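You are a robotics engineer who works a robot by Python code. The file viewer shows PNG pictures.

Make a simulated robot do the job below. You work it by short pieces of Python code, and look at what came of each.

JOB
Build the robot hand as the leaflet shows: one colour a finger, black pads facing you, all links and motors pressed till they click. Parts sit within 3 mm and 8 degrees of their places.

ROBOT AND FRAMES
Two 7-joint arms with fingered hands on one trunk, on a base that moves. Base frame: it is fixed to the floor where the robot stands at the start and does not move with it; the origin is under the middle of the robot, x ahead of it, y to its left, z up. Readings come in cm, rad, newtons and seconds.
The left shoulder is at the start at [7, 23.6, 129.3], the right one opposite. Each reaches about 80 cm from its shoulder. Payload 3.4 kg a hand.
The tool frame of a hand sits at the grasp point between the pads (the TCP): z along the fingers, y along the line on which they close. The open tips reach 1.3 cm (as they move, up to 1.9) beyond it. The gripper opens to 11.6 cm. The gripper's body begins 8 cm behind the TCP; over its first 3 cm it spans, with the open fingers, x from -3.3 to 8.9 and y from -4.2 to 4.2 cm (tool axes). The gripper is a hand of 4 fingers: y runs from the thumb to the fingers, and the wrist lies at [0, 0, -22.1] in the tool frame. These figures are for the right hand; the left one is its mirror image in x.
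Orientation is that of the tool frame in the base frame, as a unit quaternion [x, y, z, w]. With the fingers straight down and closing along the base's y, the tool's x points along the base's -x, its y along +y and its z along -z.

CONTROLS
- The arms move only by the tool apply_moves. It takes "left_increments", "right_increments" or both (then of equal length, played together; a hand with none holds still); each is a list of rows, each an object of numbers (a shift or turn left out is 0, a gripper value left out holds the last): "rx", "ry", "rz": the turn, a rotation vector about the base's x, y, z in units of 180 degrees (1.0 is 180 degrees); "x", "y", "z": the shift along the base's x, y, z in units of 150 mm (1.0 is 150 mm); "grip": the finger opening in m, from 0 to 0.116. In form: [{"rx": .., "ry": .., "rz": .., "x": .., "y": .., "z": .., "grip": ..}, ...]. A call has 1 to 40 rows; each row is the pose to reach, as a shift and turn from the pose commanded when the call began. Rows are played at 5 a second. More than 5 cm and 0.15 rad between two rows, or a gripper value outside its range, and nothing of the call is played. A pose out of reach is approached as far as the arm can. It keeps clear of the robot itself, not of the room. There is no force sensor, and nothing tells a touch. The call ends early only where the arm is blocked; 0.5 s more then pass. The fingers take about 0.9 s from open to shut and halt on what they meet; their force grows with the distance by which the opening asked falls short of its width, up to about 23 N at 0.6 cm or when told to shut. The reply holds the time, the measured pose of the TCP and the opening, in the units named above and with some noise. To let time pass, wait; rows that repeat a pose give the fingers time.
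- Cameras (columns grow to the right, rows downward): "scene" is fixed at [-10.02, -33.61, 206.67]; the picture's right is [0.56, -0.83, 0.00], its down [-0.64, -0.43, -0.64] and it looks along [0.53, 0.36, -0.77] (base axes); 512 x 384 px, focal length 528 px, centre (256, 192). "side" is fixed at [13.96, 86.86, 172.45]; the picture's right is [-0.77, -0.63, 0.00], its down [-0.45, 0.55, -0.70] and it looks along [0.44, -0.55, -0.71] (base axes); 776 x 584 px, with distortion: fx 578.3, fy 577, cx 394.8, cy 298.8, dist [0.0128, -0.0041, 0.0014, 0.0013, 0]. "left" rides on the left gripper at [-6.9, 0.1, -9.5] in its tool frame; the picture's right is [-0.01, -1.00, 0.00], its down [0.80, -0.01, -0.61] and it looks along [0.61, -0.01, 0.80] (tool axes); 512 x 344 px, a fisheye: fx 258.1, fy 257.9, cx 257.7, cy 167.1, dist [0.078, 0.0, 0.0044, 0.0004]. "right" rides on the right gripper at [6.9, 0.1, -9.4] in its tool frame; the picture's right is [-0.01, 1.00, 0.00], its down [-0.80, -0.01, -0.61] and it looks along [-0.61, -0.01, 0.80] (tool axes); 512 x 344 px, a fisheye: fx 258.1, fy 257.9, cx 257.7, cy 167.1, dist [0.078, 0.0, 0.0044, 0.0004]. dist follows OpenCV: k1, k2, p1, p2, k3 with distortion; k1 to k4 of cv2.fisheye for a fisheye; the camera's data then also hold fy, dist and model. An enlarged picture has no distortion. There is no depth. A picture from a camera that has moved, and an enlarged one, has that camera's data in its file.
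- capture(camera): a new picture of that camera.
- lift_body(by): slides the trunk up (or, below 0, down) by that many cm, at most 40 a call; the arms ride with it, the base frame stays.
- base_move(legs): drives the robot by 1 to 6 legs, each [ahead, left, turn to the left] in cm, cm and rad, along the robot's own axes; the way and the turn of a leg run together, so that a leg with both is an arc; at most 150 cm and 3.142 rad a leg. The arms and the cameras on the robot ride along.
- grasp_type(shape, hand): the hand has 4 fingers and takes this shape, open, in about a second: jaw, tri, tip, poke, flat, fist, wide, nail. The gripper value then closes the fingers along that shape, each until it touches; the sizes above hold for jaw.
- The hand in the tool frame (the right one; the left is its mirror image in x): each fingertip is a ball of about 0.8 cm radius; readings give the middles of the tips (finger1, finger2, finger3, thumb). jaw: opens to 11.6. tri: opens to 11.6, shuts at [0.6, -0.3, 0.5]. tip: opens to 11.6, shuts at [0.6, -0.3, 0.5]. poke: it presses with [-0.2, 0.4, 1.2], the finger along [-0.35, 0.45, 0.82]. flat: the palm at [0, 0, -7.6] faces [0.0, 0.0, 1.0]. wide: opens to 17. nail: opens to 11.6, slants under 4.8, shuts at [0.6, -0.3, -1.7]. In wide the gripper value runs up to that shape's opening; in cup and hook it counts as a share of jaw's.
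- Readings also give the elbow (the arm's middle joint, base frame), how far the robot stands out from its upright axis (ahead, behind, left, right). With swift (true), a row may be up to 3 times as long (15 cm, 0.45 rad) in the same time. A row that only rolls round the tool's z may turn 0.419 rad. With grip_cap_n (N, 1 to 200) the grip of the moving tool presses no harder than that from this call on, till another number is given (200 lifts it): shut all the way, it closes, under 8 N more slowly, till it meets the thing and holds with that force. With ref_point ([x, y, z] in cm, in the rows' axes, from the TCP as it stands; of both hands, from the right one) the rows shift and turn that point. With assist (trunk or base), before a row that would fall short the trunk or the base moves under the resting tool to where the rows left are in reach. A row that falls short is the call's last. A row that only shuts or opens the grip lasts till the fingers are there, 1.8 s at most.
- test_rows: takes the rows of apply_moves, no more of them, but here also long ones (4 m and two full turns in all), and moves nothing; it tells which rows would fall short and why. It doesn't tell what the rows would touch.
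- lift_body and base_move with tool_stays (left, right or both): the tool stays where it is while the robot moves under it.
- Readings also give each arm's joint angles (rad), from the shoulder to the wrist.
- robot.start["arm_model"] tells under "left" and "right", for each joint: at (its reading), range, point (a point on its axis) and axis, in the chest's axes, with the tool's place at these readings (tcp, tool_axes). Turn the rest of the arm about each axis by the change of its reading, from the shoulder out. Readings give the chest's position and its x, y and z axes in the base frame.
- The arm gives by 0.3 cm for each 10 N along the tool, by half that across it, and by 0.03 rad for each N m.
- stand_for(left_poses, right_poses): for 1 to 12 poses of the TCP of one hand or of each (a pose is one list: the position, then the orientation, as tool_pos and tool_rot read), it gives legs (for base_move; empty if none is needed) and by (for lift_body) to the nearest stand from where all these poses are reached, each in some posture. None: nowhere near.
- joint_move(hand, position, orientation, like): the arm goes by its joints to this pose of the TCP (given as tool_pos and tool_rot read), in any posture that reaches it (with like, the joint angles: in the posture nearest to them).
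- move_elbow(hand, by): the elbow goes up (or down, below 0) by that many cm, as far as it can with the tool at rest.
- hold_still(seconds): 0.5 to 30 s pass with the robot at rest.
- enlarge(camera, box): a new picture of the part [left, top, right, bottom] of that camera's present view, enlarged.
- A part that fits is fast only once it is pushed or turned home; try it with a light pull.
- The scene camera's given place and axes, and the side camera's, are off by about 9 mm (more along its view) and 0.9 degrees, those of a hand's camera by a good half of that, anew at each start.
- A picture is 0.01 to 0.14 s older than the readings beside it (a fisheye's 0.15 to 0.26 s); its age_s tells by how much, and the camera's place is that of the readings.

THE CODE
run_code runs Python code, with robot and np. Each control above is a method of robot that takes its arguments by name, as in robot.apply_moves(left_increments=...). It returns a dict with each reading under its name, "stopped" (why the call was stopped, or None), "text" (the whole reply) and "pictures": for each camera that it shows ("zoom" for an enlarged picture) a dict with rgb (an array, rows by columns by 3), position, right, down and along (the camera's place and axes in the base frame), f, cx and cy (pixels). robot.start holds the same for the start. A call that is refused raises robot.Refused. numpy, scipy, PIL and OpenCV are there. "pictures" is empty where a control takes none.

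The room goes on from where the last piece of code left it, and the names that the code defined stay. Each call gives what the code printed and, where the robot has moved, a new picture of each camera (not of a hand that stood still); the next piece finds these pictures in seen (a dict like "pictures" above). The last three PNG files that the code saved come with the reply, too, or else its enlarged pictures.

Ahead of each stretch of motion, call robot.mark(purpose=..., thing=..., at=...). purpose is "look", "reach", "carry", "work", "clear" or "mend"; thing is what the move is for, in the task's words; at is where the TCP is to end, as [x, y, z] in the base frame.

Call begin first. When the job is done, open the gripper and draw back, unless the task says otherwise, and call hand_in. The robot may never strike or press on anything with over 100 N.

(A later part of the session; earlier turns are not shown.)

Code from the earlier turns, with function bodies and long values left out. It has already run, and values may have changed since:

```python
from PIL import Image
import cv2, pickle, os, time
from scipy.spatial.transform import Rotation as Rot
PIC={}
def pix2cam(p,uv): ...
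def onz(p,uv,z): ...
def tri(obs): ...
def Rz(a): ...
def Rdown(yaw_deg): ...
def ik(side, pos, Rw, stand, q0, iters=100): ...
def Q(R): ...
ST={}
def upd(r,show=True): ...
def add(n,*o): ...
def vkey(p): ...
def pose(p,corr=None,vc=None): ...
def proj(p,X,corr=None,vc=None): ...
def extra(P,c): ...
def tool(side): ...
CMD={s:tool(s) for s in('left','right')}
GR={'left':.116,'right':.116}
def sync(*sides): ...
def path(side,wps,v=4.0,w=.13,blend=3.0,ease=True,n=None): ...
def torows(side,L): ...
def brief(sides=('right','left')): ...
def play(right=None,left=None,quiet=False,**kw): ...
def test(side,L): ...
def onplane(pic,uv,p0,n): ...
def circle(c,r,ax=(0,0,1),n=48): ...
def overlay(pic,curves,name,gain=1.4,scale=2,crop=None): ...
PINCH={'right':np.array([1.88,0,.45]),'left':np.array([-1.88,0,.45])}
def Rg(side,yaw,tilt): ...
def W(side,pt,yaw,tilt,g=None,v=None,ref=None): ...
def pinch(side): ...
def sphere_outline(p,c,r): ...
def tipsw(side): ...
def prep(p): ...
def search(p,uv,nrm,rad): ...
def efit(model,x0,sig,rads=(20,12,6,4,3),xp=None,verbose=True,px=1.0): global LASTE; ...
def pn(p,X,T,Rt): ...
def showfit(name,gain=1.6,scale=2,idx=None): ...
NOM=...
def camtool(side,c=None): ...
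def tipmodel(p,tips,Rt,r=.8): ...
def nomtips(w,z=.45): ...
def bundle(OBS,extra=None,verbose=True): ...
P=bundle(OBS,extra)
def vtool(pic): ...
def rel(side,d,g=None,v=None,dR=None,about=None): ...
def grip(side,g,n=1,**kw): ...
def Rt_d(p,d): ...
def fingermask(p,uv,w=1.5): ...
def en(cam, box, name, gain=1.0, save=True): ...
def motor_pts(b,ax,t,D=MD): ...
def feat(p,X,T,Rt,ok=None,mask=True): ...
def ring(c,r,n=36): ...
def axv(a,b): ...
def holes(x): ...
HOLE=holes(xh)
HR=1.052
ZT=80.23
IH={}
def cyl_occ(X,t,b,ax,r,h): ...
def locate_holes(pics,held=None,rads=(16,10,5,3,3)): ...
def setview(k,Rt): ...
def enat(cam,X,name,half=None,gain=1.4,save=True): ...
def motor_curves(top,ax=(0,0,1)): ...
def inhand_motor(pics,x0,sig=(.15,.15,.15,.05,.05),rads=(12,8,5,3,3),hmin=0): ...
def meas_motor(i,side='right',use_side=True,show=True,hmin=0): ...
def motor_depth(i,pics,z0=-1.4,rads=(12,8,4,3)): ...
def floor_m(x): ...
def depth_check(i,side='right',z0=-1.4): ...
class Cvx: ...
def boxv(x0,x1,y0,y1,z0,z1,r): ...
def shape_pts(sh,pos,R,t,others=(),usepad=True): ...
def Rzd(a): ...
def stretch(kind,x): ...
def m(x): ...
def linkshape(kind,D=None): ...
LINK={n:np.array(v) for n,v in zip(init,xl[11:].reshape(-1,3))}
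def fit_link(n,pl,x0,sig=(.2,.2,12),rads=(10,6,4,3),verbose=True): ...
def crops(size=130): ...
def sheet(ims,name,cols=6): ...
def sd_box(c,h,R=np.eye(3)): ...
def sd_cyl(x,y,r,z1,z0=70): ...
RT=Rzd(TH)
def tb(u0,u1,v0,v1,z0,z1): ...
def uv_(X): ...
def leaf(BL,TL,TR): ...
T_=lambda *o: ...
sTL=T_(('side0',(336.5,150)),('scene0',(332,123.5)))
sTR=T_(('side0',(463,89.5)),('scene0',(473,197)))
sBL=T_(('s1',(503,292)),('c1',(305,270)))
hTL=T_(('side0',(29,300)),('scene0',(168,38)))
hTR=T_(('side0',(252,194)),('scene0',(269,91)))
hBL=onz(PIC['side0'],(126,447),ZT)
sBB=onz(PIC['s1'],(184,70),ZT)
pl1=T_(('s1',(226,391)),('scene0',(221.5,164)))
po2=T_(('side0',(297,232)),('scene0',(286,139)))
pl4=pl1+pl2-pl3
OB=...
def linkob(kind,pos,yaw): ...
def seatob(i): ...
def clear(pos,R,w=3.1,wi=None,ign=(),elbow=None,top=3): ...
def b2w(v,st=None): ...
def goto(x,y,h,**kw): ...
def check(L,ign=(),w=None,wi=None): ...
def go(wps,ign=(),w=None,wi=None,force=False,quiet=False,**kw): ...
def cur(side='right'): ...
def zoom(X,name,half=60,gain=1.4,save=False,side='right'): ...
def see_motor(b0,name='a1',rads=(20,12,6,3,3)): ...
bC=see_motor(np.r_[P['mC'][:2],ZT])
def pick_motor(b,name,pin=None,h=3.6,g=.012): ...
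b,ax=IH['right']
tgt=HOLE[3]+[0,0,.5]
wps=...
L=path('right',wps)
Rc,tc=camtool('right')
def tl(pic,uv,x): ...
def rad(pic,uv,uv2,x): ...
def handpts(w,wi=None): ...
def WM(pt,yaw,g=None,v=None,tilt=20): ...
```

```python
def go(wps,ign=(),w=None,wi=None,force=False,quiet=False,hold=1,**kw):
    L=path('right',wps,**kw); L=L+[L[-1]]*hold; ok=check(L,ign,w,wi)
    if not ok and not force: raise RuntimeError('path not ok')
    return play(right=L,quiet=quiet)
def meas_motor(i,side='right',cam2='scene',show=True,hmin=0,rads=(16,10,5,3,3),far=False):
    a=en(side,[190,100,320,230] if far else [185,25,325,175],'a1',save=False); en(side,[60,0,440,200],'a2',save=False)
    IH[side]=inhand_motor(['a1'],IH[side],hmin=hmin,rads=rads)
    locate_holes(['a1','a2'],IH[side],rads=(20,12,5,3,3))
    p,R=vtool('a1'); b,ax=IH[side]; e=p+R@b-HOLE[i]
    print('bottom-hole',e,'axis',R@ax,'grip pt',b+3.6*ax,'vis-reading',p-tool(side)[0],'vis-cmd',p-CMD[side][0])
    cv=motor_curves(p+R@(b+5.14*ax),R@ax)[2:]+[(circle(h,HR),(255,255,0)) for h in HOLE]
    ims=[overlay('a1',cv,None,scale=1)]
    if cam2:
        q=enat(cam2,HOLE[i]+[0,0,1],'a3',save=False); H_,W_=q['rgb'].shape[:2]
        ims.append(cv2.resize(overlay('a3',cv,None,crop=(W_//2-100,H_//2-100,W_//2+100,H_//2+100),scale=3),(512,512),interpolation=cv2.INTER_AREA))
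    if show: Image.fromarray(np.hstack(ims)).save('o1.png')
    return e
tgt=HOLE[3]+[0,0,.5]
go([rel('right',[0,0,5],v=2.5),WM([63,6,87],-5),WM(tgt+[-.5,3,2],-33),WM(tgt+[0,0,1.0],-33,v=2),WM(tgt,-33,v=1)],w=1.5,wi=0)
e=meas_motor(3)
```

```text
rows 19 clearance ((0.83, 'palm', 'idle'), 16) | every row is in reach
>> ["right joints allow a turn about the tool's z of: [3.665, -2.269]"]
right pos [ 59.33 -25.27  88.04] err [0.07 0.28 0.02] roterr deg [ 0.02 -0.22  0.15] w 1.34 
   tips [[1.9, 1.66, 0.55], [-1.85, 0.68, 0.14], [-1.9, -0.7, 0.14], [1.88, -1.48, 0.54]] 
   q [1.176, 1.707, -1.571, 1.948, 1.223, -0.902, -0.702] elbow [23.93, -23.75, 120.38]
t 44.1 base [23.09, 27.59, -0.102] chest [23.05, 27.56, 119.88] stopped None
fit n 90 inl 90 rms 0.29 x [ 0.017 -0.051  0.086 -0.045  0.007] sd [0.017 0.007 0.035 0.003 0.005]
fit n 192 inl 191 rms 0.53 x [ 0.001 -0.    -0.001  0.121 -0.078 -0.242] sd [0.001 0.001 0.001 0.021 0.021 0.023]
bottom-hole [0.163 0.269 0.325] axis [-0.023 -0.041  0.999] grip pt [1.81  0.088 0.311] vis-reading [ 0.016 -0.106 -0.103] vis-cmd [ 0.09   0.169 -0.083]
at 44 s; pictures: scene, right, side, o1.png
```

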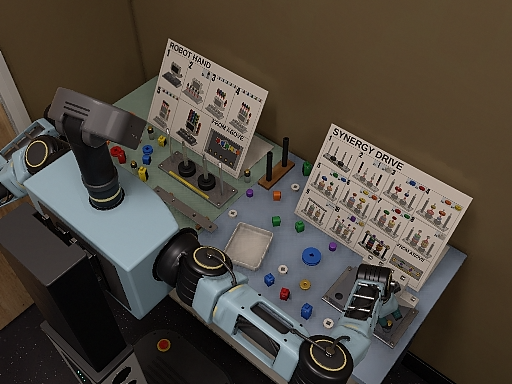

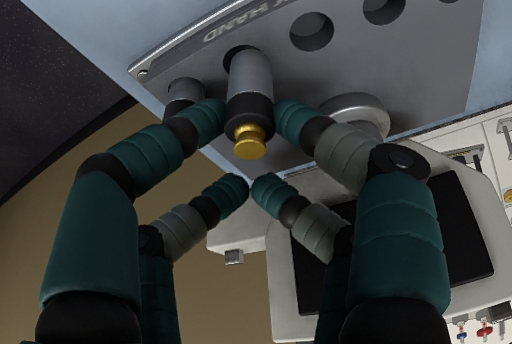

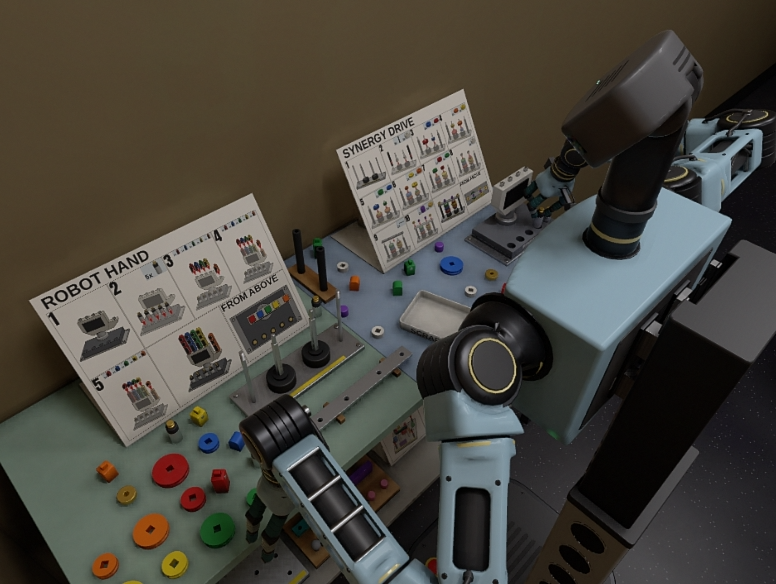

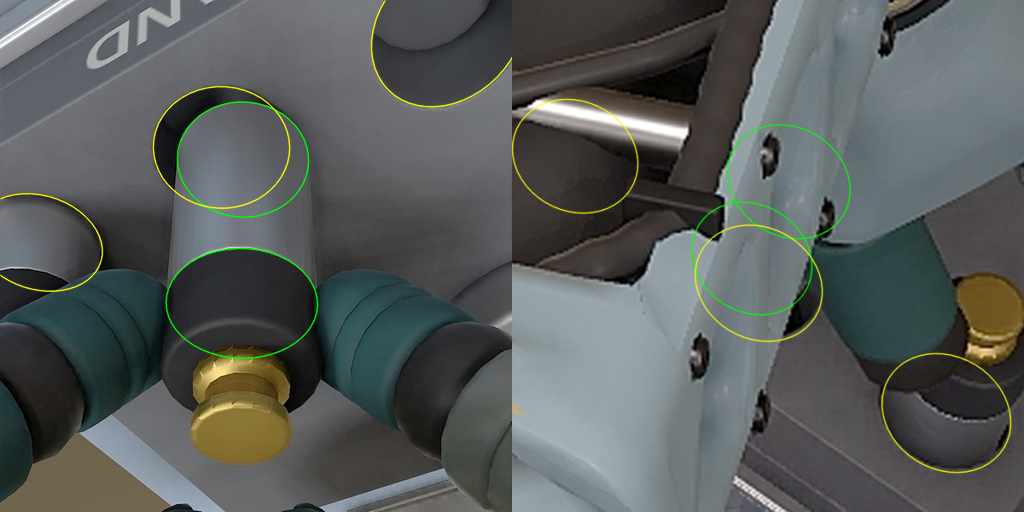

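```python
def VS(w,pic='a1'):
    """turn a wanted true tool pose into a command, using the pose seen in pic"""
    p,R=vtool(pic); pc,Rc_=CMD['right']; return (pc+(w[0]-p),w[1]@R.T@Rc_,w[2],w[3])
go([VS(WM(HOLE[3]+[0,0,.18],-33))],w=1.5,wi=0,n=2)
e=meas_motor(3,cam2='side')
```

```text
rows 3 clearance ((0.72, 'seat4', 'near'), 1) | every row is in reach
>> ["right joints allow a turn about the tool's z of: [3.665, -2.269]"]
right pos [ 59.3  -25.42  87.8 ] err [ 0.1   0.21 -0.09] roterr deg [ 0.16  0.03 -0.22] w 1.26 
   tips [[1.9, 1.66, 0.55], [-1.9, 0.8, 0.15], [-1.87, -0.82, 0.15], [1.78, -1.59, 0.51]] 
   q [1.173, 1.688, -1.564, 1.955, 1.171, -0.951, -0.658] elbow [24.91, -23.91, 120.22]
t 45.4 base [23.09, 27.59, -0.102] chest [23.05, 27.56, 119.88] stopped None
fit n 90 inl 90 rms 0.35 x [ 0.     0.009 -0.    -0.001  0.   ] sd [0.018 0.007 0.035 0.003 0.005]
fit n 164 inl 158 rms 0.57 x [ 0.001 -0.    -0.002 -0.012 -0.086 -0.174] sd [0.001 0.001 0.001 0.024 0.021 0.031]
bottom-hole [-0.03   0.032  0.201] axis [ 0.004 -0.004  1.   ] grip pt [1.81  0.096 0.311] vis-reading [-0.036 -0.042  0.018] vis-cmd [ 0.067  0.168 -0.071]
at 45 s; pictures: scene, side, o1.png
```

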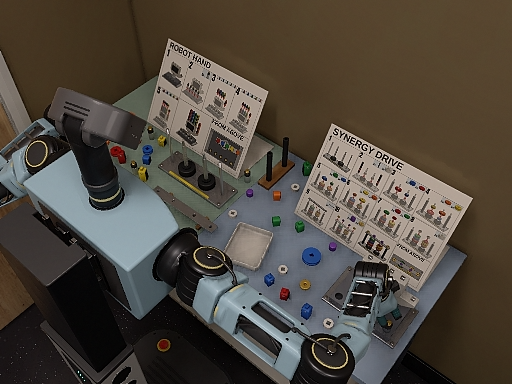

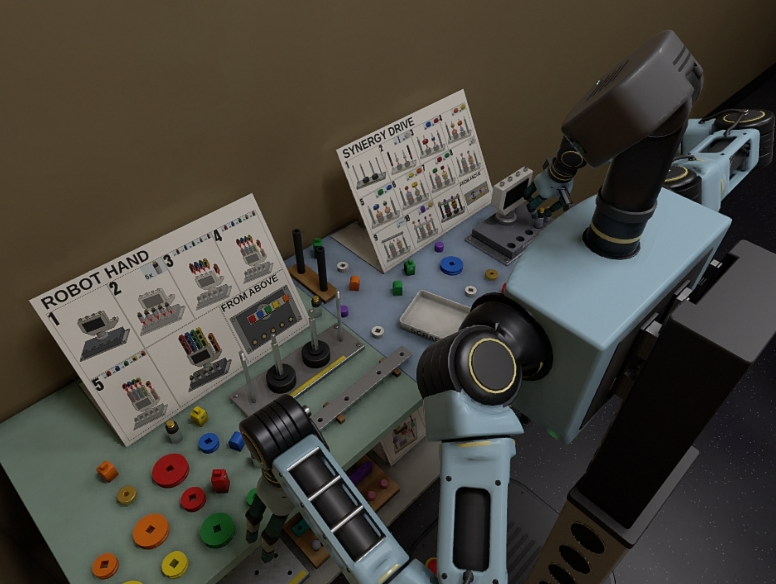

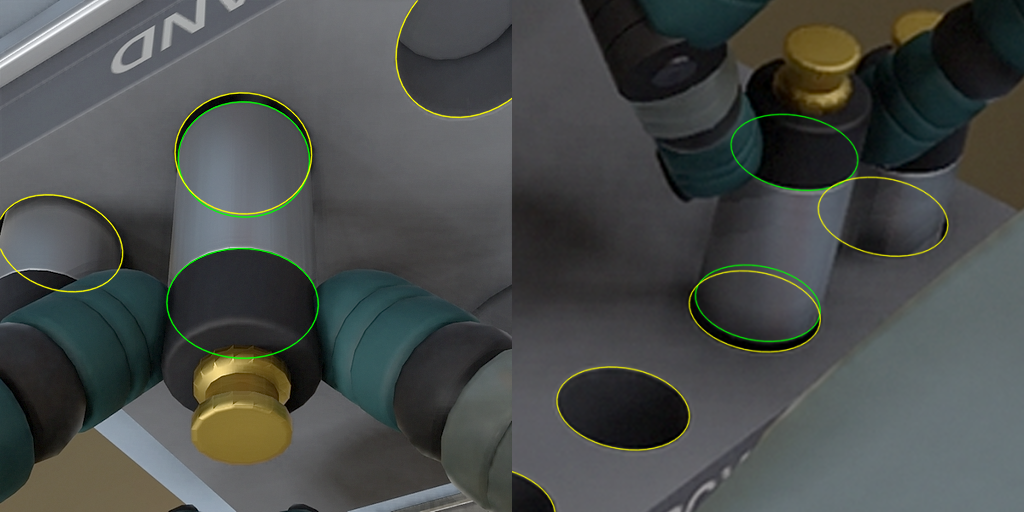

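```python
def depth_check(i,side='right',z0=-1.4,far=False):
    en(side,[185,100,325,240] if far else [185,40,325,180],'a1',save=False); en(side,[60,0,440,200],'a2',save=False)
    p,R=vtool('a1'); held=(R.T@(HOLE[i]+[0,0,z0]-p),R.T@[0,0,1.])
    locate_holes(['a1','a2'],held,rads=(20,12,5,3,3)); x=motor_depth(i,['a1'],z0,rads=(24,12,6,3)); showfit('o1',scale=1)
    p,R=vtool('a1'); dz=(p-CMD[side][0])[2]-FREE[2]; print('depth %.3f'%x[2],'pinch above bottom',(p+R@(PINCH[side]*([-1,1,1] if far else 1))-HOLE[i]-x[:3]),'give %.2f'%dz); return x[2],dz
FREE=vtool('a1')[0]-CMD['right'][0]
robot.mark(purpose='work',thing='motor 2',at=[59.3,-25.4,86.1])
play(right=path('right',[rel('right',[-e[0],-e[1],-e[2]-.1],0.0),rel('right',[-e[0],-e[1],-e[2]-2.35],0.0)],v=.45,ease=False)+[],quiet=True)
z,dz=depth_check(3)
```

```text
>> ["right joints allow a turn about the tool's z of: [3.491, -2.269]"]
fit n 137 inl 137 rms 0.4 x [ 0.001 -0.    -0.001  0.033 -0.087 -0.125] sd [0.001 0.001 0.001 0.02  0.019 0.025]
fit n 46 inl 46 rms 0.32 x [ 0.007  0.    -1.387  0.006  0.   ] sd [0.016 0.014 0.021 0.006 0.005]
depth -1.387 pinch above bottom [-0.066 -0.046  3.245] give 0.77
at 47 s; pictures: scene, right, side, o1.png
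```

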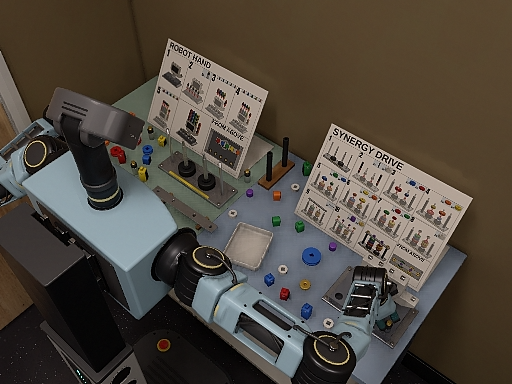

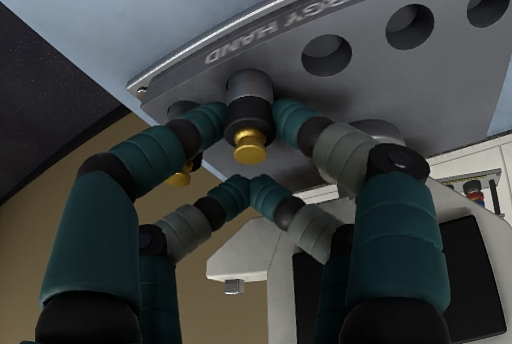

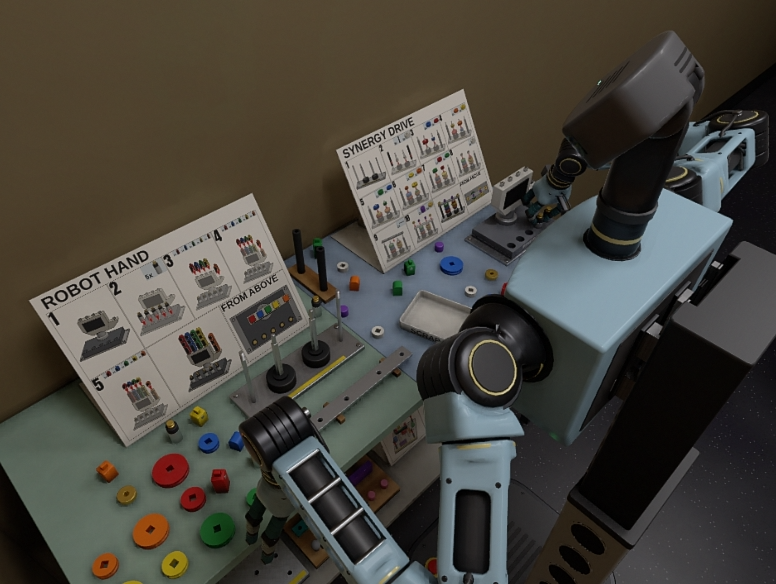

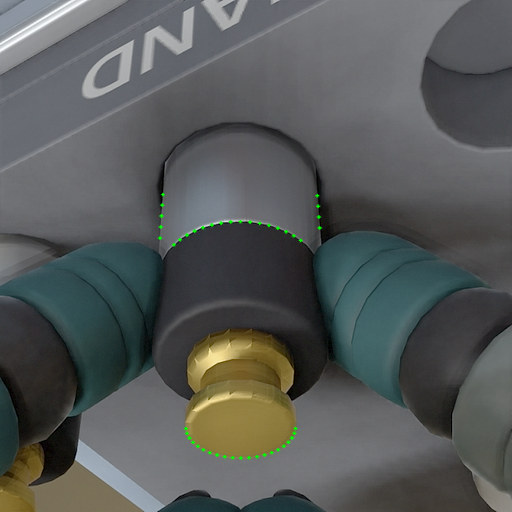

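```python
play(right=path('right',[rel('right',[0,0,dz+.26])],n=3,ease=False),quiet=True)
z,dz=depth_check(3)
# plan the tight pick of the third motor
FAR=np.array([-1.88,0,.45]); res=[]
OB['leafH']=leaf(hBL,hTL,hTR)
for pin,nm in((PINCH['right'],'near'),(FAR,'far')):
  for tilt in (0,5,10,15,20,25,30):
    rr=[]
    for yaw in range(-30,120,5):
        w=W('right',[*P['mD'][:2],ZT+3.7],yaw,tilt,ref=pin); c=clear(w[0],w[1],w=2.8,ign=['mD'],top=3); rr.append((c[0][0],yaw,c))
    print(nm,tilt,max(rr))
```

```text
>> ["right joints allow a turn about the tool's z of: [3.665, -2.269]"]
fit n 136 inl 135 rms 0.33 x [ 0.001 -0.    -0.001  0.13  -0.03   0.009] sd [0.001 0.001 0.001 0.02  0.019 0.025]
fit n 51 inl 51 rms 0.31 x [ 0.006  0.    -1.394  0.004 -0.001] sd [0.015 0.014 0.022 0.006 0.005]
depth -1.394 pinch above bottom [-0.058 -0.099  3.41 ] give -0.11
near 0 (-0.0, 55, [(-0.0, 'leafH', 'idle'), (0.78, 'post1', 'near'), (2.47, 'wood', 'near')])
near 5 (0.31, 55, [(0.31, 'leafH', 'idle'), (0.46, 'post1', 'near'), (2.47, 'wood', 'near')])
near 10 (0.48, 60, [(0.48, 'post1', 'near'), (0.49, 'leafH', 'idle'), (2.59, 'wood', 'near')])
near 15 (0.16, 60, [(0.16, 'post1', 'near'), (0.33, 'leafH', 'idle'), (2.59, 'wood', 'near')])
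near 20 (-0.08, 65, [(-0.08, 'leafH', 'idle'), (0.17, 'post1', 'near'), (2.71, 'wood', 'near')])
near 25 (-0.17, 35, [(-0.17, 'leafH', 'idle'), (0.11, 'post1', 'near'), (2.11, 'wood', 'near')])
near 30 (0.07, 35, [(0.07, 'leafH', 'idle'), (0.24, 'post1', 'idle'), (2.11, 'wood', 'near')])
far 0 (0.63, 10, [(0.63, 'post1', 'idle'), (0.78, 'leafH', 'idle'), (1.21, 'pole1', 'cam')])
far 5 (0.78, 10, [(0.78, 'leafH', 'idle'), (0.95, 'post1', 'idle'), (1.02, 'disc12', 'near')])
far 10 (0.8, 15, [(0.8, 'disc12', 'near'), (0.87, 'post1', 'idle'), (0.95, 'leafH', 'idle')])
far 15 (0.72, 20, [(0.72, 'pole1', 'body'), (0.74, 'disc12', 'near'), (0.78, 'post1', 'idle')])
far 20 (0.65, 25, [(0.65, 'post1', 'idle'), (0.81, 'plate', 'near'), (0.87, 'disc12', 'near')])
far 25 (0.69, 25, [(0.69, 'plate', 'near'), (0.9, 'disc12', 'near'), (0.91, 'pole1', 'near')])
far 30 (0.61, 25, [(0.61, 'plate', 'near'), (0.75, 'pole1', 'near'), (0.9, 'disc12', 'near')])
at 48 s; pictures: scene, side, o1.png
```

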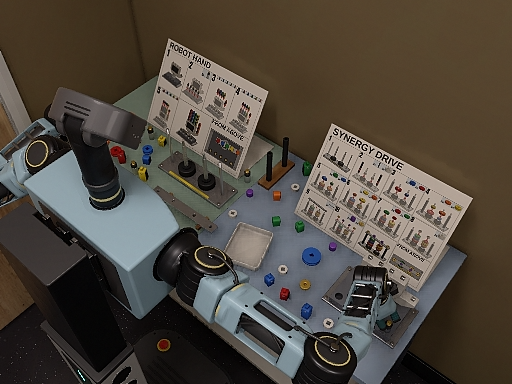

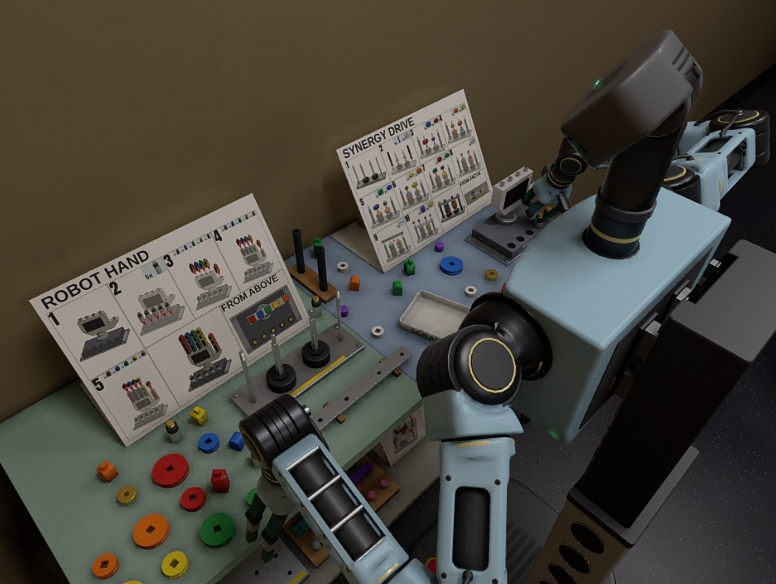

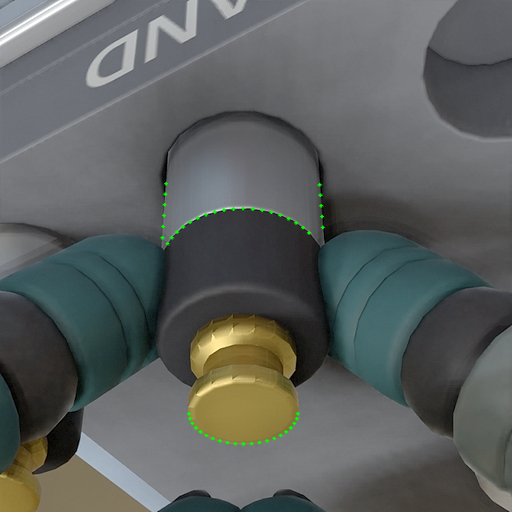

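```python
FILLED=[3,4]; seatob(3)
def vcyl(x,y,r,z0,z1): return [circle([x,y,z],r) for z in(z0,z1)]+[np.array([[x,y,z0],[x,y,z1]])]
hBR=hBL+hTR-hTL; sBR=sBL+sTR-sTL
cv=vcyl(*P['post'][:2],1.05,81.4,93.2)+vcyl(*po2[:2],1.05,81.4,93.2)+vcyl(*pl1[:2],.55,81,95.3)+vcyl(*pl4[:2],.8,83,95.4)+[np.array([hBL,hBR,hTR,hTL]),np.array([sBR,sBL,sTL,sTR]),np.array([sTL,sBB])]+motor_curves(P['mD'])
en('side',[255,180,415,360],'a3',save=False); en('scene',[205,80,335,210],'a4',save=False)
overlay('a3',cv,'o1',crop=(120,0,660,584)); overlay('a4',cv,'o2',crop=(60,0,450,384)); 
Image.fromarray(np.hstack([overlay('k2',cv,None,scale=1),overlay('k1',cv,None,scale=1)])).save('o3.png')
```

```text
at 48 s; pictures: o1.png, o2.png, o3.png
```

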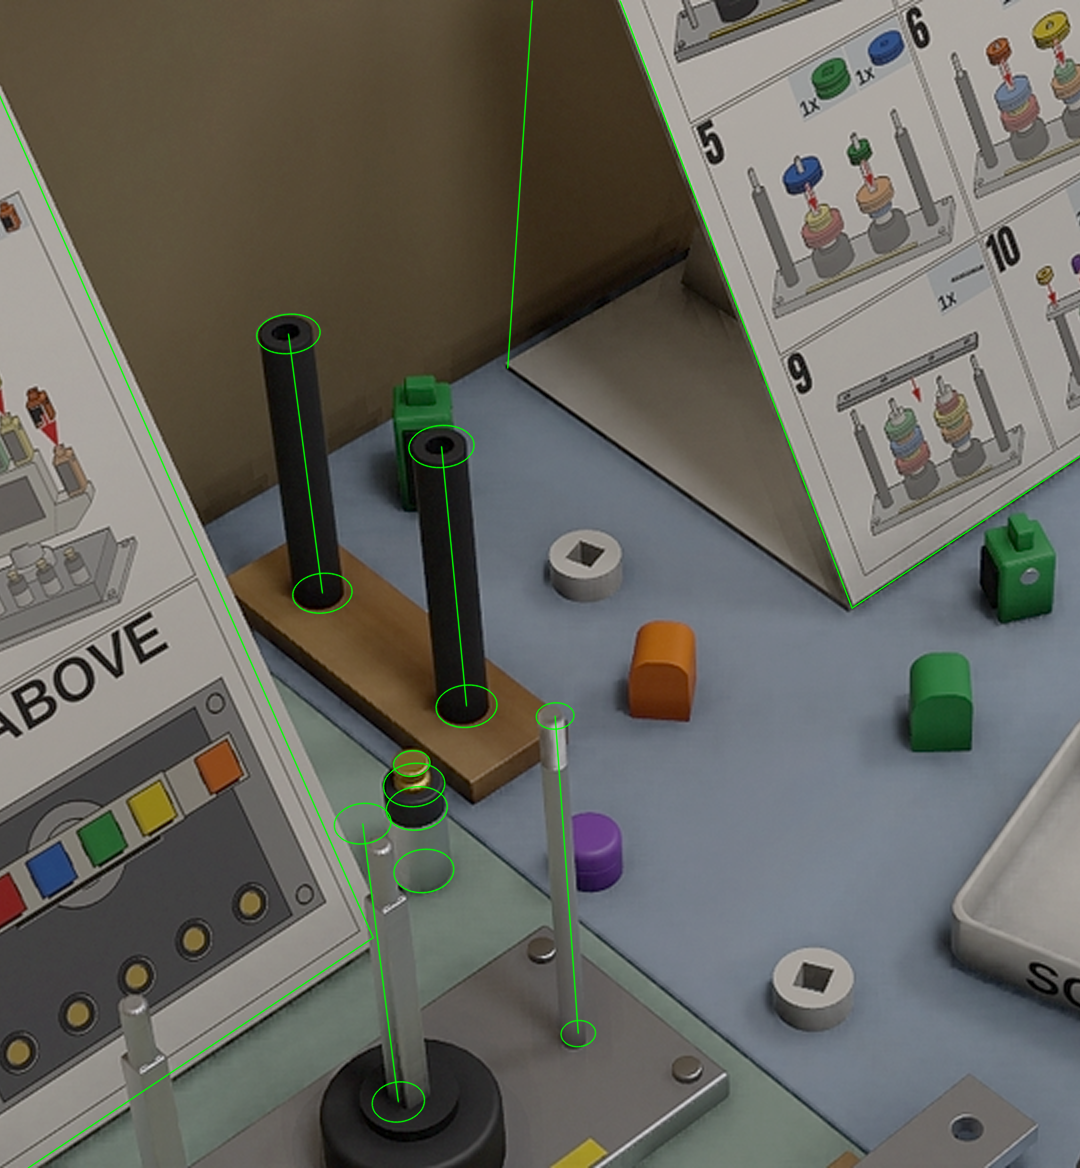

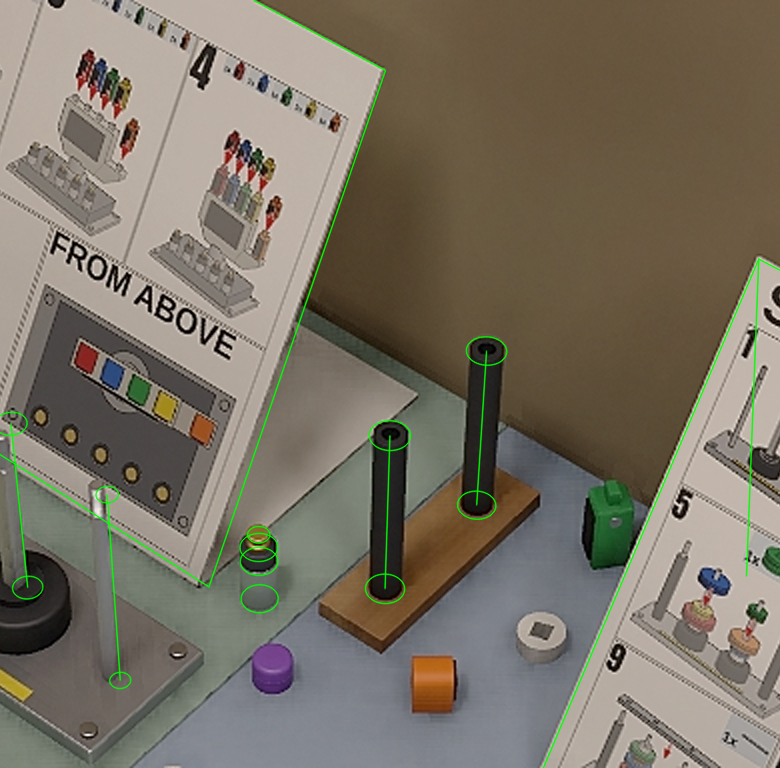

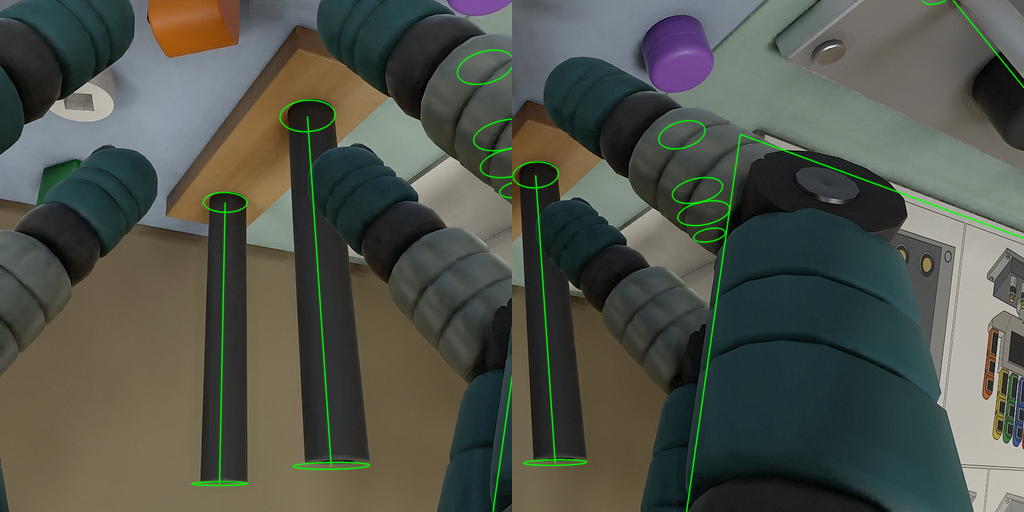

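```python
print('BR',tri([('a3',(306,470)),('a4',(160,293.5))])); print('pole top',tri([('a3',(397.5,360)),('a4',(108.5,243))]),'base',tri([('a3',(404,519)),('a4',(115,336))]))
print('purple',tri([('a3',(415,415)),('a4',(196,329)),('k1',(167,65))]))
en('right',[0,70,160,230],'a5',2.2); en('scene',[380,300,512,384],'a6',2.0)
```

```text
BR (array([79.468, 33.802, 79.927]), [0.08, 0.08])
pole top (array([70.666, 33.321, 95.721]), [0.13, 0.13]) base (array([70.886, 33.474, 81.306]), [0.02, 0.02])
purple (array([76.084, 26.717, 81.77 ]), [0.16, 0.11, 0.25])
at 48 s; pictures: a5.png, a6.png
```

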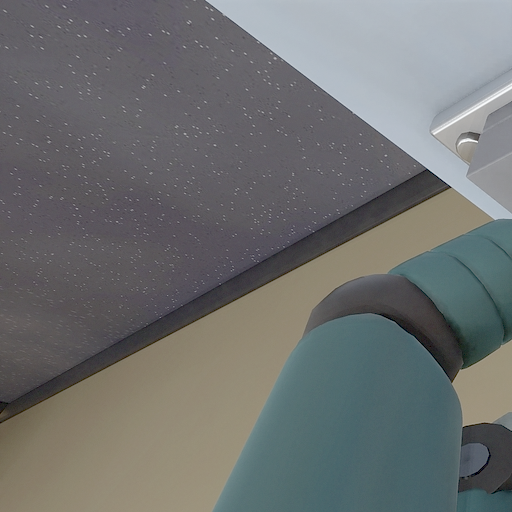

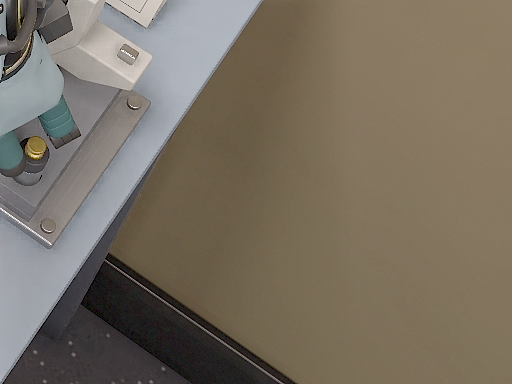

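```python
print('floor line',[uv_(onz(PIC['a5'],uv,0)) for uv in [(424,170),(250,268),(100,352)]],[uv_(onz(PIC['a6'],uv,0)) for uv in [(82,305),(190,382)]])
for z in (8,10,12): print('skirt top',z,uv_(onz(PIC['a5'],(440,193),z)),uv_(onz(PIC['a6'],(200,317),z)))
print('table back edge',uv_(onz(PIC['s1'],(60,130),ZT)),uv_(onz(PIC['r7'],(315,451),ZT)),'Gprox',uv_([*LINK['Gprox'][:2],0]))
hBL2=np.array([83.3,75.4,80.0]); hBR=np.array([79.47,33.8,80.0])
OB['leafH']=leaf(hBR,hTR,hTL)
OB['post1']=sd_cyl(*P['post'][:2],.93,93.3);OB['post2']=sd_cyl(91.85,24.0,.95,93.3);OB['pole1']=sd_cyl(70.78,33.4,.6,96);OB['disc12']=sd_cyl(76.1,26.7,1.05,82);OB['shaft2']=sd_cyl(71.4,40,.9,96)
OB['wood']=sd_box([87.9,24.3,80.7],[7.1,2.1,.75],RT)
del OB['leafSb']; OB['leafSbase']=tb(15.5,35.5,-8,34.2,80,80.6)
for tilt in (8,12,16,20):
    rr=[]
    for yaw in range(0,45,3):
        cs=[]
        for dz_ in (0,2,4,7,10):
            w=W('right',[*P['mD'][:2],ZT+3.7+dz_],yaw,tilt,ref=FAR); cs.append(clear(w[0],w[1],w=2.8,ign=['mD'],top=1)[0])
        rr.append((min(cs)[0],yaw,cs))
    print(tilt,max(rr))
    for yaw in(-33,-45,-55,35,45):
        w=W('right',HOLE[2]+[0,0,3.7-1.6],yaw,tilt,ref=FAR); print('     place',yaw,clear(w[0],w[1],0,1.5,top=2),clear(w[0]+[0,0,.2],w[1],2.6,top=2))
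```

```text
floor line [array([ 35.604, -98.133,   0.   ]), array([  35.749, -178.125,    0.   ]), array([  35.792, -290.169,    0.   ])] [array([ 35.221, -11.3  ,   0.   ]), array([ 35.224, -23.739,   0.   ])]
skirt top 8 [ 38.226 -92.577   8.   ] [ 37.773 -21.227   8.   ]
skirt top 10 [ 37.163 -90.38   10.   ] [ 36.729 -21.208  10.   ]
skirt top 12 [ 36.1   -88.182  12.   ] [ 35.685 -21.189  12.   ]
table back edge [35.683 40.31  80.23 ] [35.824 45.166 80.23 ] Gprox [31.557 40.955  0.   ]
8 (0.66, 15, [(0.66, 'leafH', 'idle'), (0.87, 'post1', 'idle'), (0.87, 'post1', 'idle'), (1.54, 'post1', 'idle'), (2.76, 'pole1', 'near')])
     place -33 [(0.39, 'seat3', 'idle'), (1.3, 'block', 'idle')] [(0.13, 'seat3', 'idle'), (0.66, 'Oprox', 'near')]
     place -45 [(0.76, 'seat3', 'idle'), (1.17, 'block', 'near')] [(0.6, 'seat3', 'idle'), (0.92, 'Oprox', 'near')]
     place -55 [(1.06, 'seat3', 'idle'), (1.13, 'block', 'near')] [(0.96, 'seat3', 'idle'), (0.98, 'block', 'near')]
     place 35 [(0.14, 'seat3', 'near'), (0.65, 'seat4', 'near')] [(-0.31, 'seat3', 'near'), (0.52, 'seat4', 'near')]
     place 45 [(-0.45, 'seat3', 'near'), (0.6, 'seat4', 'near')] [(-0.84, 'seat3', 'near'), (0.43, 'seat4', 'near')]
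12 (0.52, 21, [(0.52, 'disc12', 'near'), (0.65, 'post1', 'idle'), (0.65, 'post1', 'idle'), (1.34, 'post1', 'idle'), (2.06, 'pole1', 'near')])
     place -33 [(0.44, 'seat3', 'idle'), (1.11, 'Oprox', 'near')] [(0.16, 'seat3', 'idle'), (0.54, 'Oprox', 'near')]
     place -45 [(0.79, 'seat3', 'idle'), (0.91, 'block', 'near')] [(0.6, 'seat3', 'idle'), (0.72, 'block', 'near')]
     place -55 [(0.86, 'block', 'near'), (1.06, 'seat3', 'idle')] [(0.72, 'block', 'near'), (0.96, 'seat3', 'idle')]
     place 35 [(0.1, 'seat3', 'near'), (0.36, 'seat4', 'near')] [(-0.31, 'seat3', 'near'), (0.31, 'seat4', 'near')]
     place 45 [(-0.45, 'seat3', 'near'), (0.27, 'seat4', 'near')] [(-0.89, 'seat3', 'near'), (0.15, 'seat4', 'near')]
16 (0.43, 24, [(0.43, 'disc12', 'near'), (0.64, 'post1', 'idle'), (0.64, 'post1', 'idle'), (1.29, 'post1', 'idle'), (1.64, 'pole1', 'near')])
     place -33 [(0.47, 'seat3', 'idle'), (0.85, 'Oprox', 'near')] [(0.2, 'seat3', 'idle'), (0.43, 'Oprox', 'near')]
     place -45 [(0.65, 'block', 'near'), (0.82, 'seat3', 'idle')] [(0.47, 'block', 'near'), (0.6, 'seat3', 'idle')]
     place -55 [(0.6, 'block', 'near'), (1.06, 'seat3', 'idle')] [(0.47, 'block', 'near'), (0.96, 'seat3', 'idle')]
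     place 35 [(0.08, 'seat3', 'near'), (0.08, 'seat4', 'near')] [(-0.37, 'seat3', 'near'), (0.07, 'seat4', 'near')]
     place 45 [(-0.45, 'seat3', 'near'), (-0.1, 'seat4', 'near')] [(-0.95, 'seat3', 'near'), (-0.1, 'seat4', 'near')]
20 (0.45, 27, [(0.45, 'disc12', 'near'), (0.62, 'post1', 'idle'), (0.62, 'post1', 'idle'), (1.21, 'post1', 'idle'), (1.34, 'pole1', 'near')])
     place -33 [(0.5, 'seat3', 'idle'), (0.56, 'Oprox', 'near')] [(0.21, 'seat3', 'idle'), (0.23, 'block', 'near')]
     place -45 [(0.39, 'block', 'near'), (0.74, 'Oprox', 'near')] [(0.22, 'block', 'near'), (0.48, 'Oprox', 'near')]
     place -55 [(0.35, 'block', 'near'), (1.03, 'Oprox', 'near')] [(0.22, 'block', 'near'), (0.77, 'Oprox', 'near')]
     place 35 [(-0.16, 'seat4', 'near'), (0.1, 'seat3', 'near')] [(-0.44, 'seat3', 'near'), (-0.14, 'seat4', 'near')]
     place 45 [(-0.46, 'seat4', 'near'), (-0.43, 'seat3', 'near')] [(-1.03, 'seat3', 'near'), (-0.4, 'seat4', 'near')]
at 48 s; pictures: none, as the robot has not moved
```

```python
def release(g=.026):
    grip('right',g,1,quiet=True)
wps=[rel('right',[0,0,3.2],g=.026,v=2),W('right',[60,-8,93],-15,14,.028,ref=FAR),W('right',[76,22,96],13,8,.028,ref=FAR),W('right',[80.2,30.3,93],13,8,.028,ref=FAR,v=3),W('right',[*P['mD'][:2],87.3],13,8,.028,ref=FAR,v=2)]
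GR['right']=.026; L=path('right',wps); GR['right']=0
print(check(L,ign=['seat3'])); 
for a,b_,g in L: print(a,clear(a,b_,2.8,top=2))
```

```text
rows 22 clearance ((0.13, 'seat4', 'near'), 0) | every row is in reach
False
[ 59.227 -25.662  87.348] [(0.09, 'seat4', 'near'), (0.2, 'seat3', 'near')]
[ 59.206 -25.309  89.204] [(0.6, 'palm', 'idle'), (1.17, 'seat4', 'near')]
[ 59.023 -22.283  90.2  ] [(1.23, 'palm', 'idle'), (1.83, 'seat3', 'near')]
[ 58.791 -18.42   90.927] [(2.15, 'palm', 'idle'), (3.42, 't1', 'idle')]
[ 58.558 -14.557  91.654] [(3.98, 'palm', 'idle'), (5.64, 't1', 'idle')]
[ 58.325 -10.694  92.381] [(5.22, 'palm', 'idle'), (6.52, 't1', 'idle')]
[58.612 -6.936 93.022] [(6.86, 'palm', 'idle'), (7.47, 't1', 'idle')]
[60.349 -3.471 93.426] [(8.33, 'palm', 'idle'), (8.47, 't1', 'idle')]
[62.239 -0.037 93.804] [(10.74, 'disc9', 'near'), (10.78, 't1', 'idle')]
[64.128  3.397 94.182] [(10.55, 'tray', 'near'), (10.97, 'disc10', 'near')]
[66.018  6.832 94.561] [(10.19, 'tray', 'near'), (11.03, 'Gmid', 'idle')]
[67.907 10.266 94.939] [(10.55, 'tray', 'near'), (10.64, 'Gmid', 'idle')]
[69.797 13.7   95.317] [(10.97, 'tray', 'near'), (11.09, 'Gtip', 'near')]
[71.686 17.134 95.696] [(10.2, 'pole1', 'idle'), (10.34, 'post1', 'idle')]
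[73.552 20.533 96.025] [(7.59, 'pole1', 'near'), (7.73, 'post1', 'idle')]
[75.025 23.346 95.541] [(4.94, 'pole1', 'near'), (5.82, 'post1', 'idle')]
[76.294 25.854 94.635] [(2.79, 'pole1', 'near'), (3.69, 'post1', 'idle')]
[77.563 28.362 93.728] [(1.92, 'pole1', 'near'), (2.61, 'post1', 'idle')]
[78.328 29.869 92.382] [(2.19, 'post1', 'idle'), (2.39, 'pole1', 'near')]
[78.401 30.003 90.433] [(1.32, 'post1', 'idle'), (2.46, 'pole1', 'near')]
[78.456 30.1   88.467] [(1.04, 'post1', 'idle'), (2.12, 'pole1', 'body')]
[78.483 30.149 87.484] [(1.03, 'post1', 'idle'), (1.44, 'mD', 'idle')]
at 48 s; pictures: scene, side
```

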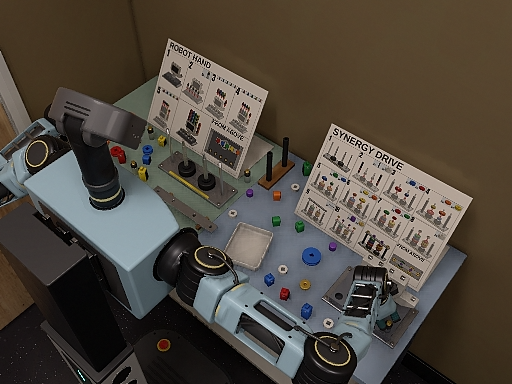

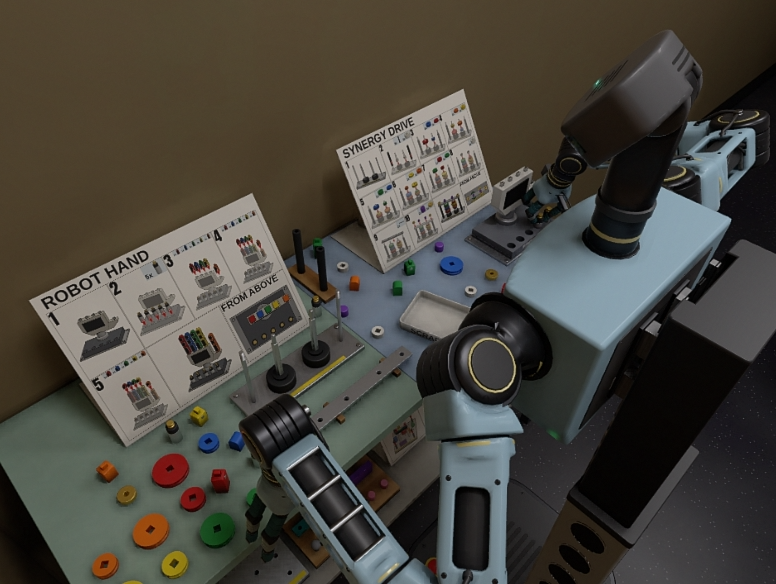

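```python
CMD['right']=(CMD['right'][0]+FREE,CMD['right'][1]); FREE=np.zeros(3)
robot.mark(purpose='clear',thing='motor 2',at=[59.2,-25.3,89.5])
release(.025)
robot.mark(purpose='reach',thing='motor 3',at=[78.5,30.1,83.9])
wps=[rel('right',[0,0,3.5],g=.025,v=1.8),W('right',[60,-8,93],-15,14,.028,ref=FAR),W('right',[76,22,96],13,8,.028,ref=FAR),W('right',[80.2,30.3,93.5],13,8,.028,ref=FAR,v=2.5),W('right',[*P['mD'][:2],87.3],13,8,.028,ref=FAR,v=1.8)]
go(wps,ign=['seat3','seat4'])
bD=see_motor(np.r_[P['mD'][:2],ZT]); p,R=vtool('a1'); print(p+R@FAR)
```

```text
>> ["right joints allow a turn about the tool's z of: [3.665, -2.269]"]
rows 25 clearance ((0.53, 'palm', 'idle'), 0) | every row is in reach
>> ["right joints allow a turn about the tool's z of: [4.014, -2.094]"]
right pos [78.54 29.94 87.53] err [ 0.06 -0.21  0.05] roterr deg [-0.1   0.02 -0.11] w 2.76 
   tips [[1.9, 2.1, 0.41], [-1.86, 2.15, 0.46], [-1.8, -2.18, 0.54], [1.79, -2.2, 0.34]] 
   q [1.339, -0.154, -1.567, 0.815, 1.288, -1.332, -0.899] elbow [54.22, 7.82, 114.39]
t 56.0 base [23.09, 27.59, -0.102] chest [23.21, 27.81, 120.27] stopped None
fit n 111 inl 111 rms 0.59 x [80.369 30.543 80.215] sd [0.026 0.007 0.036]
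[80.39  30.456 87.49 ]
at 56 s; pictures: scene, right, side, o1.png
```

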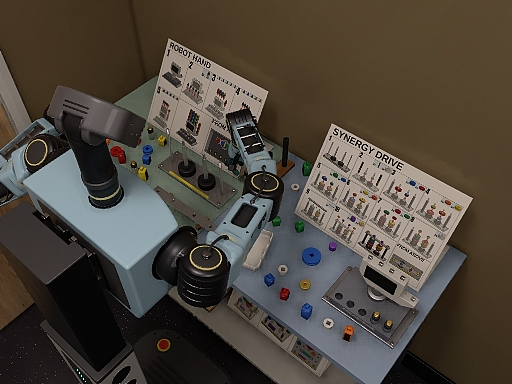

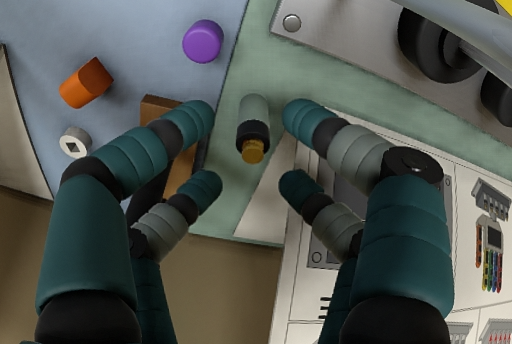

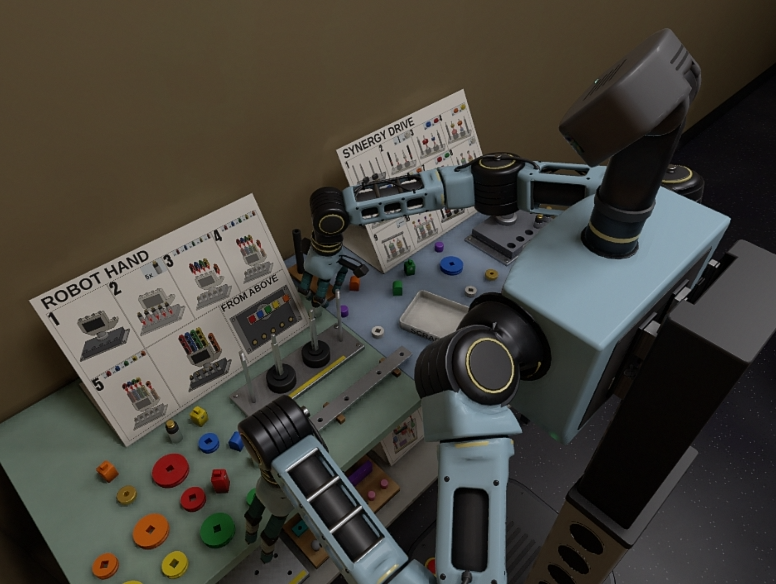

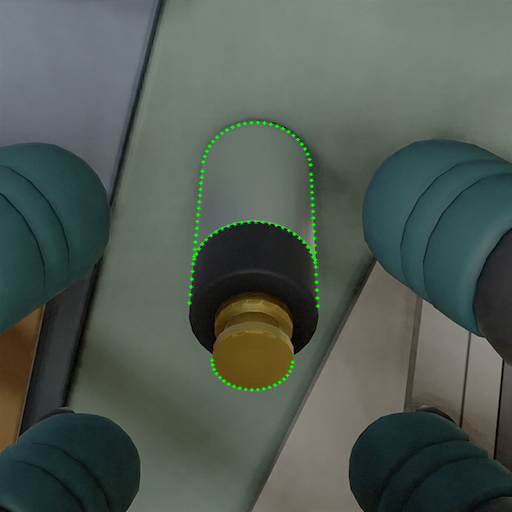

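```python
def fingermask(p,uv,w=1.5):
    if p['cam'] not in NOM: return np.ones(len(uv),bool)
    w=p.get('w',w); R,t=camtool(p['cam']); d=pix2cam(p,np.clip(uv,-300,900))@R; d/=np.linalg.norm(d,axis=1)[:,None]
    ok=np.ones(len(uv),bool)
    if 'tips' in p:
        T=np.array(p['tips']); ys=((T[0,1]-T[3,1])/2,(T[1,1]-T[2,1])/2)
    else: ys=(w/2+.78,w/2+.78 if w>2.2 else .6)
    for xx,y in zip((1.88,-1.88),ys):
        for sg in(1,-1):
            sh=y<1.2
            a=np.array([xx,sg*y,.1 if sh else .42]); dd=np.array([xx,sg*(y+(1.1 if sh else .92)),-1.2]); b=np.array([xx,sg*(3.72+.5*y),-3.6]); c=np.array([xx,sg*3,-8])
            for u0,u1,r0,r1 in((a,dd,.9,.9),(dd,b,.95,1.25),(b,c,1.3,1.3)):
                for f in np.linspace(0,1,8):
                    X=u0+(u1-u0)*f-t; ok&=np.linalg.norm(X-d*(d@X)[:,None],axis=1)>r0+(r1-r0)*f
    return ok
def en(cam, box, name, gain=1.0, save=True):
    r=robot.enlarge(camera=cam, box=[int(round(b)) for b in box])
    p=dict(r['pictures']['zoom']); p['cam']=cam
    if cam in NOM: p['w']=ST[cam+'_width']; p['tool']=tool(cam); p['tips']=ST[cam+'_fingertips']
    PIC[name]=p
    if save:
        im=p['rgb']
        if gain!=1: im=(255*np.clip((im/255.)**(1/gain),0,1)).astype(np.uint8)
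        Image.fromarray(im).save(name+'.png')
    return p
p,R=vtool('a1'); d=bD+[0,0,3.75]-(p+R@FAR); print(d)
go([rel('right',[d[0],d[1],d[2]*.3]),rel('right',d)],ign=['mD'],v=1.4,hold=0,quiet=True)
grip('right',.008,1); OB.pop('mD')
en('right',[190,100,320,230],'a1',1.5)
```

```text
[-0.021  0.086 -3.526]
rows 4 clearance ((0.51, 'leafH', 'idle'), 3) | every row is in reach
>> ["right joints allow a turn about the tool's z of: [4.014, -2.094]"]
>> ["right joints allow a turn about the tool's z of: [4.014, -2.094]"]
right pos [78.37 30.24 83.98] err [-0.09  0.    0.02] roterr deg [-0.12  0.25 -0.11] w 1.34 
   tips [[1.86, 0.25, 0.0], [-1.91, 1.53, 0.36], [-1.88, -1.45, 0.39], [1.79, -0.65, 0.02]] 
   q [1.271, -0.197, -1.585, 0.717, 1.257, -1.269, -0.935] elbow [53.63, 9.07, 112.5]
t 62.5 base [23.09, 27.59, -0.102] chest [23.22, 27.82, 120.27] stopped None
at 63 s; pictures: scene, right, side, a1.png
```

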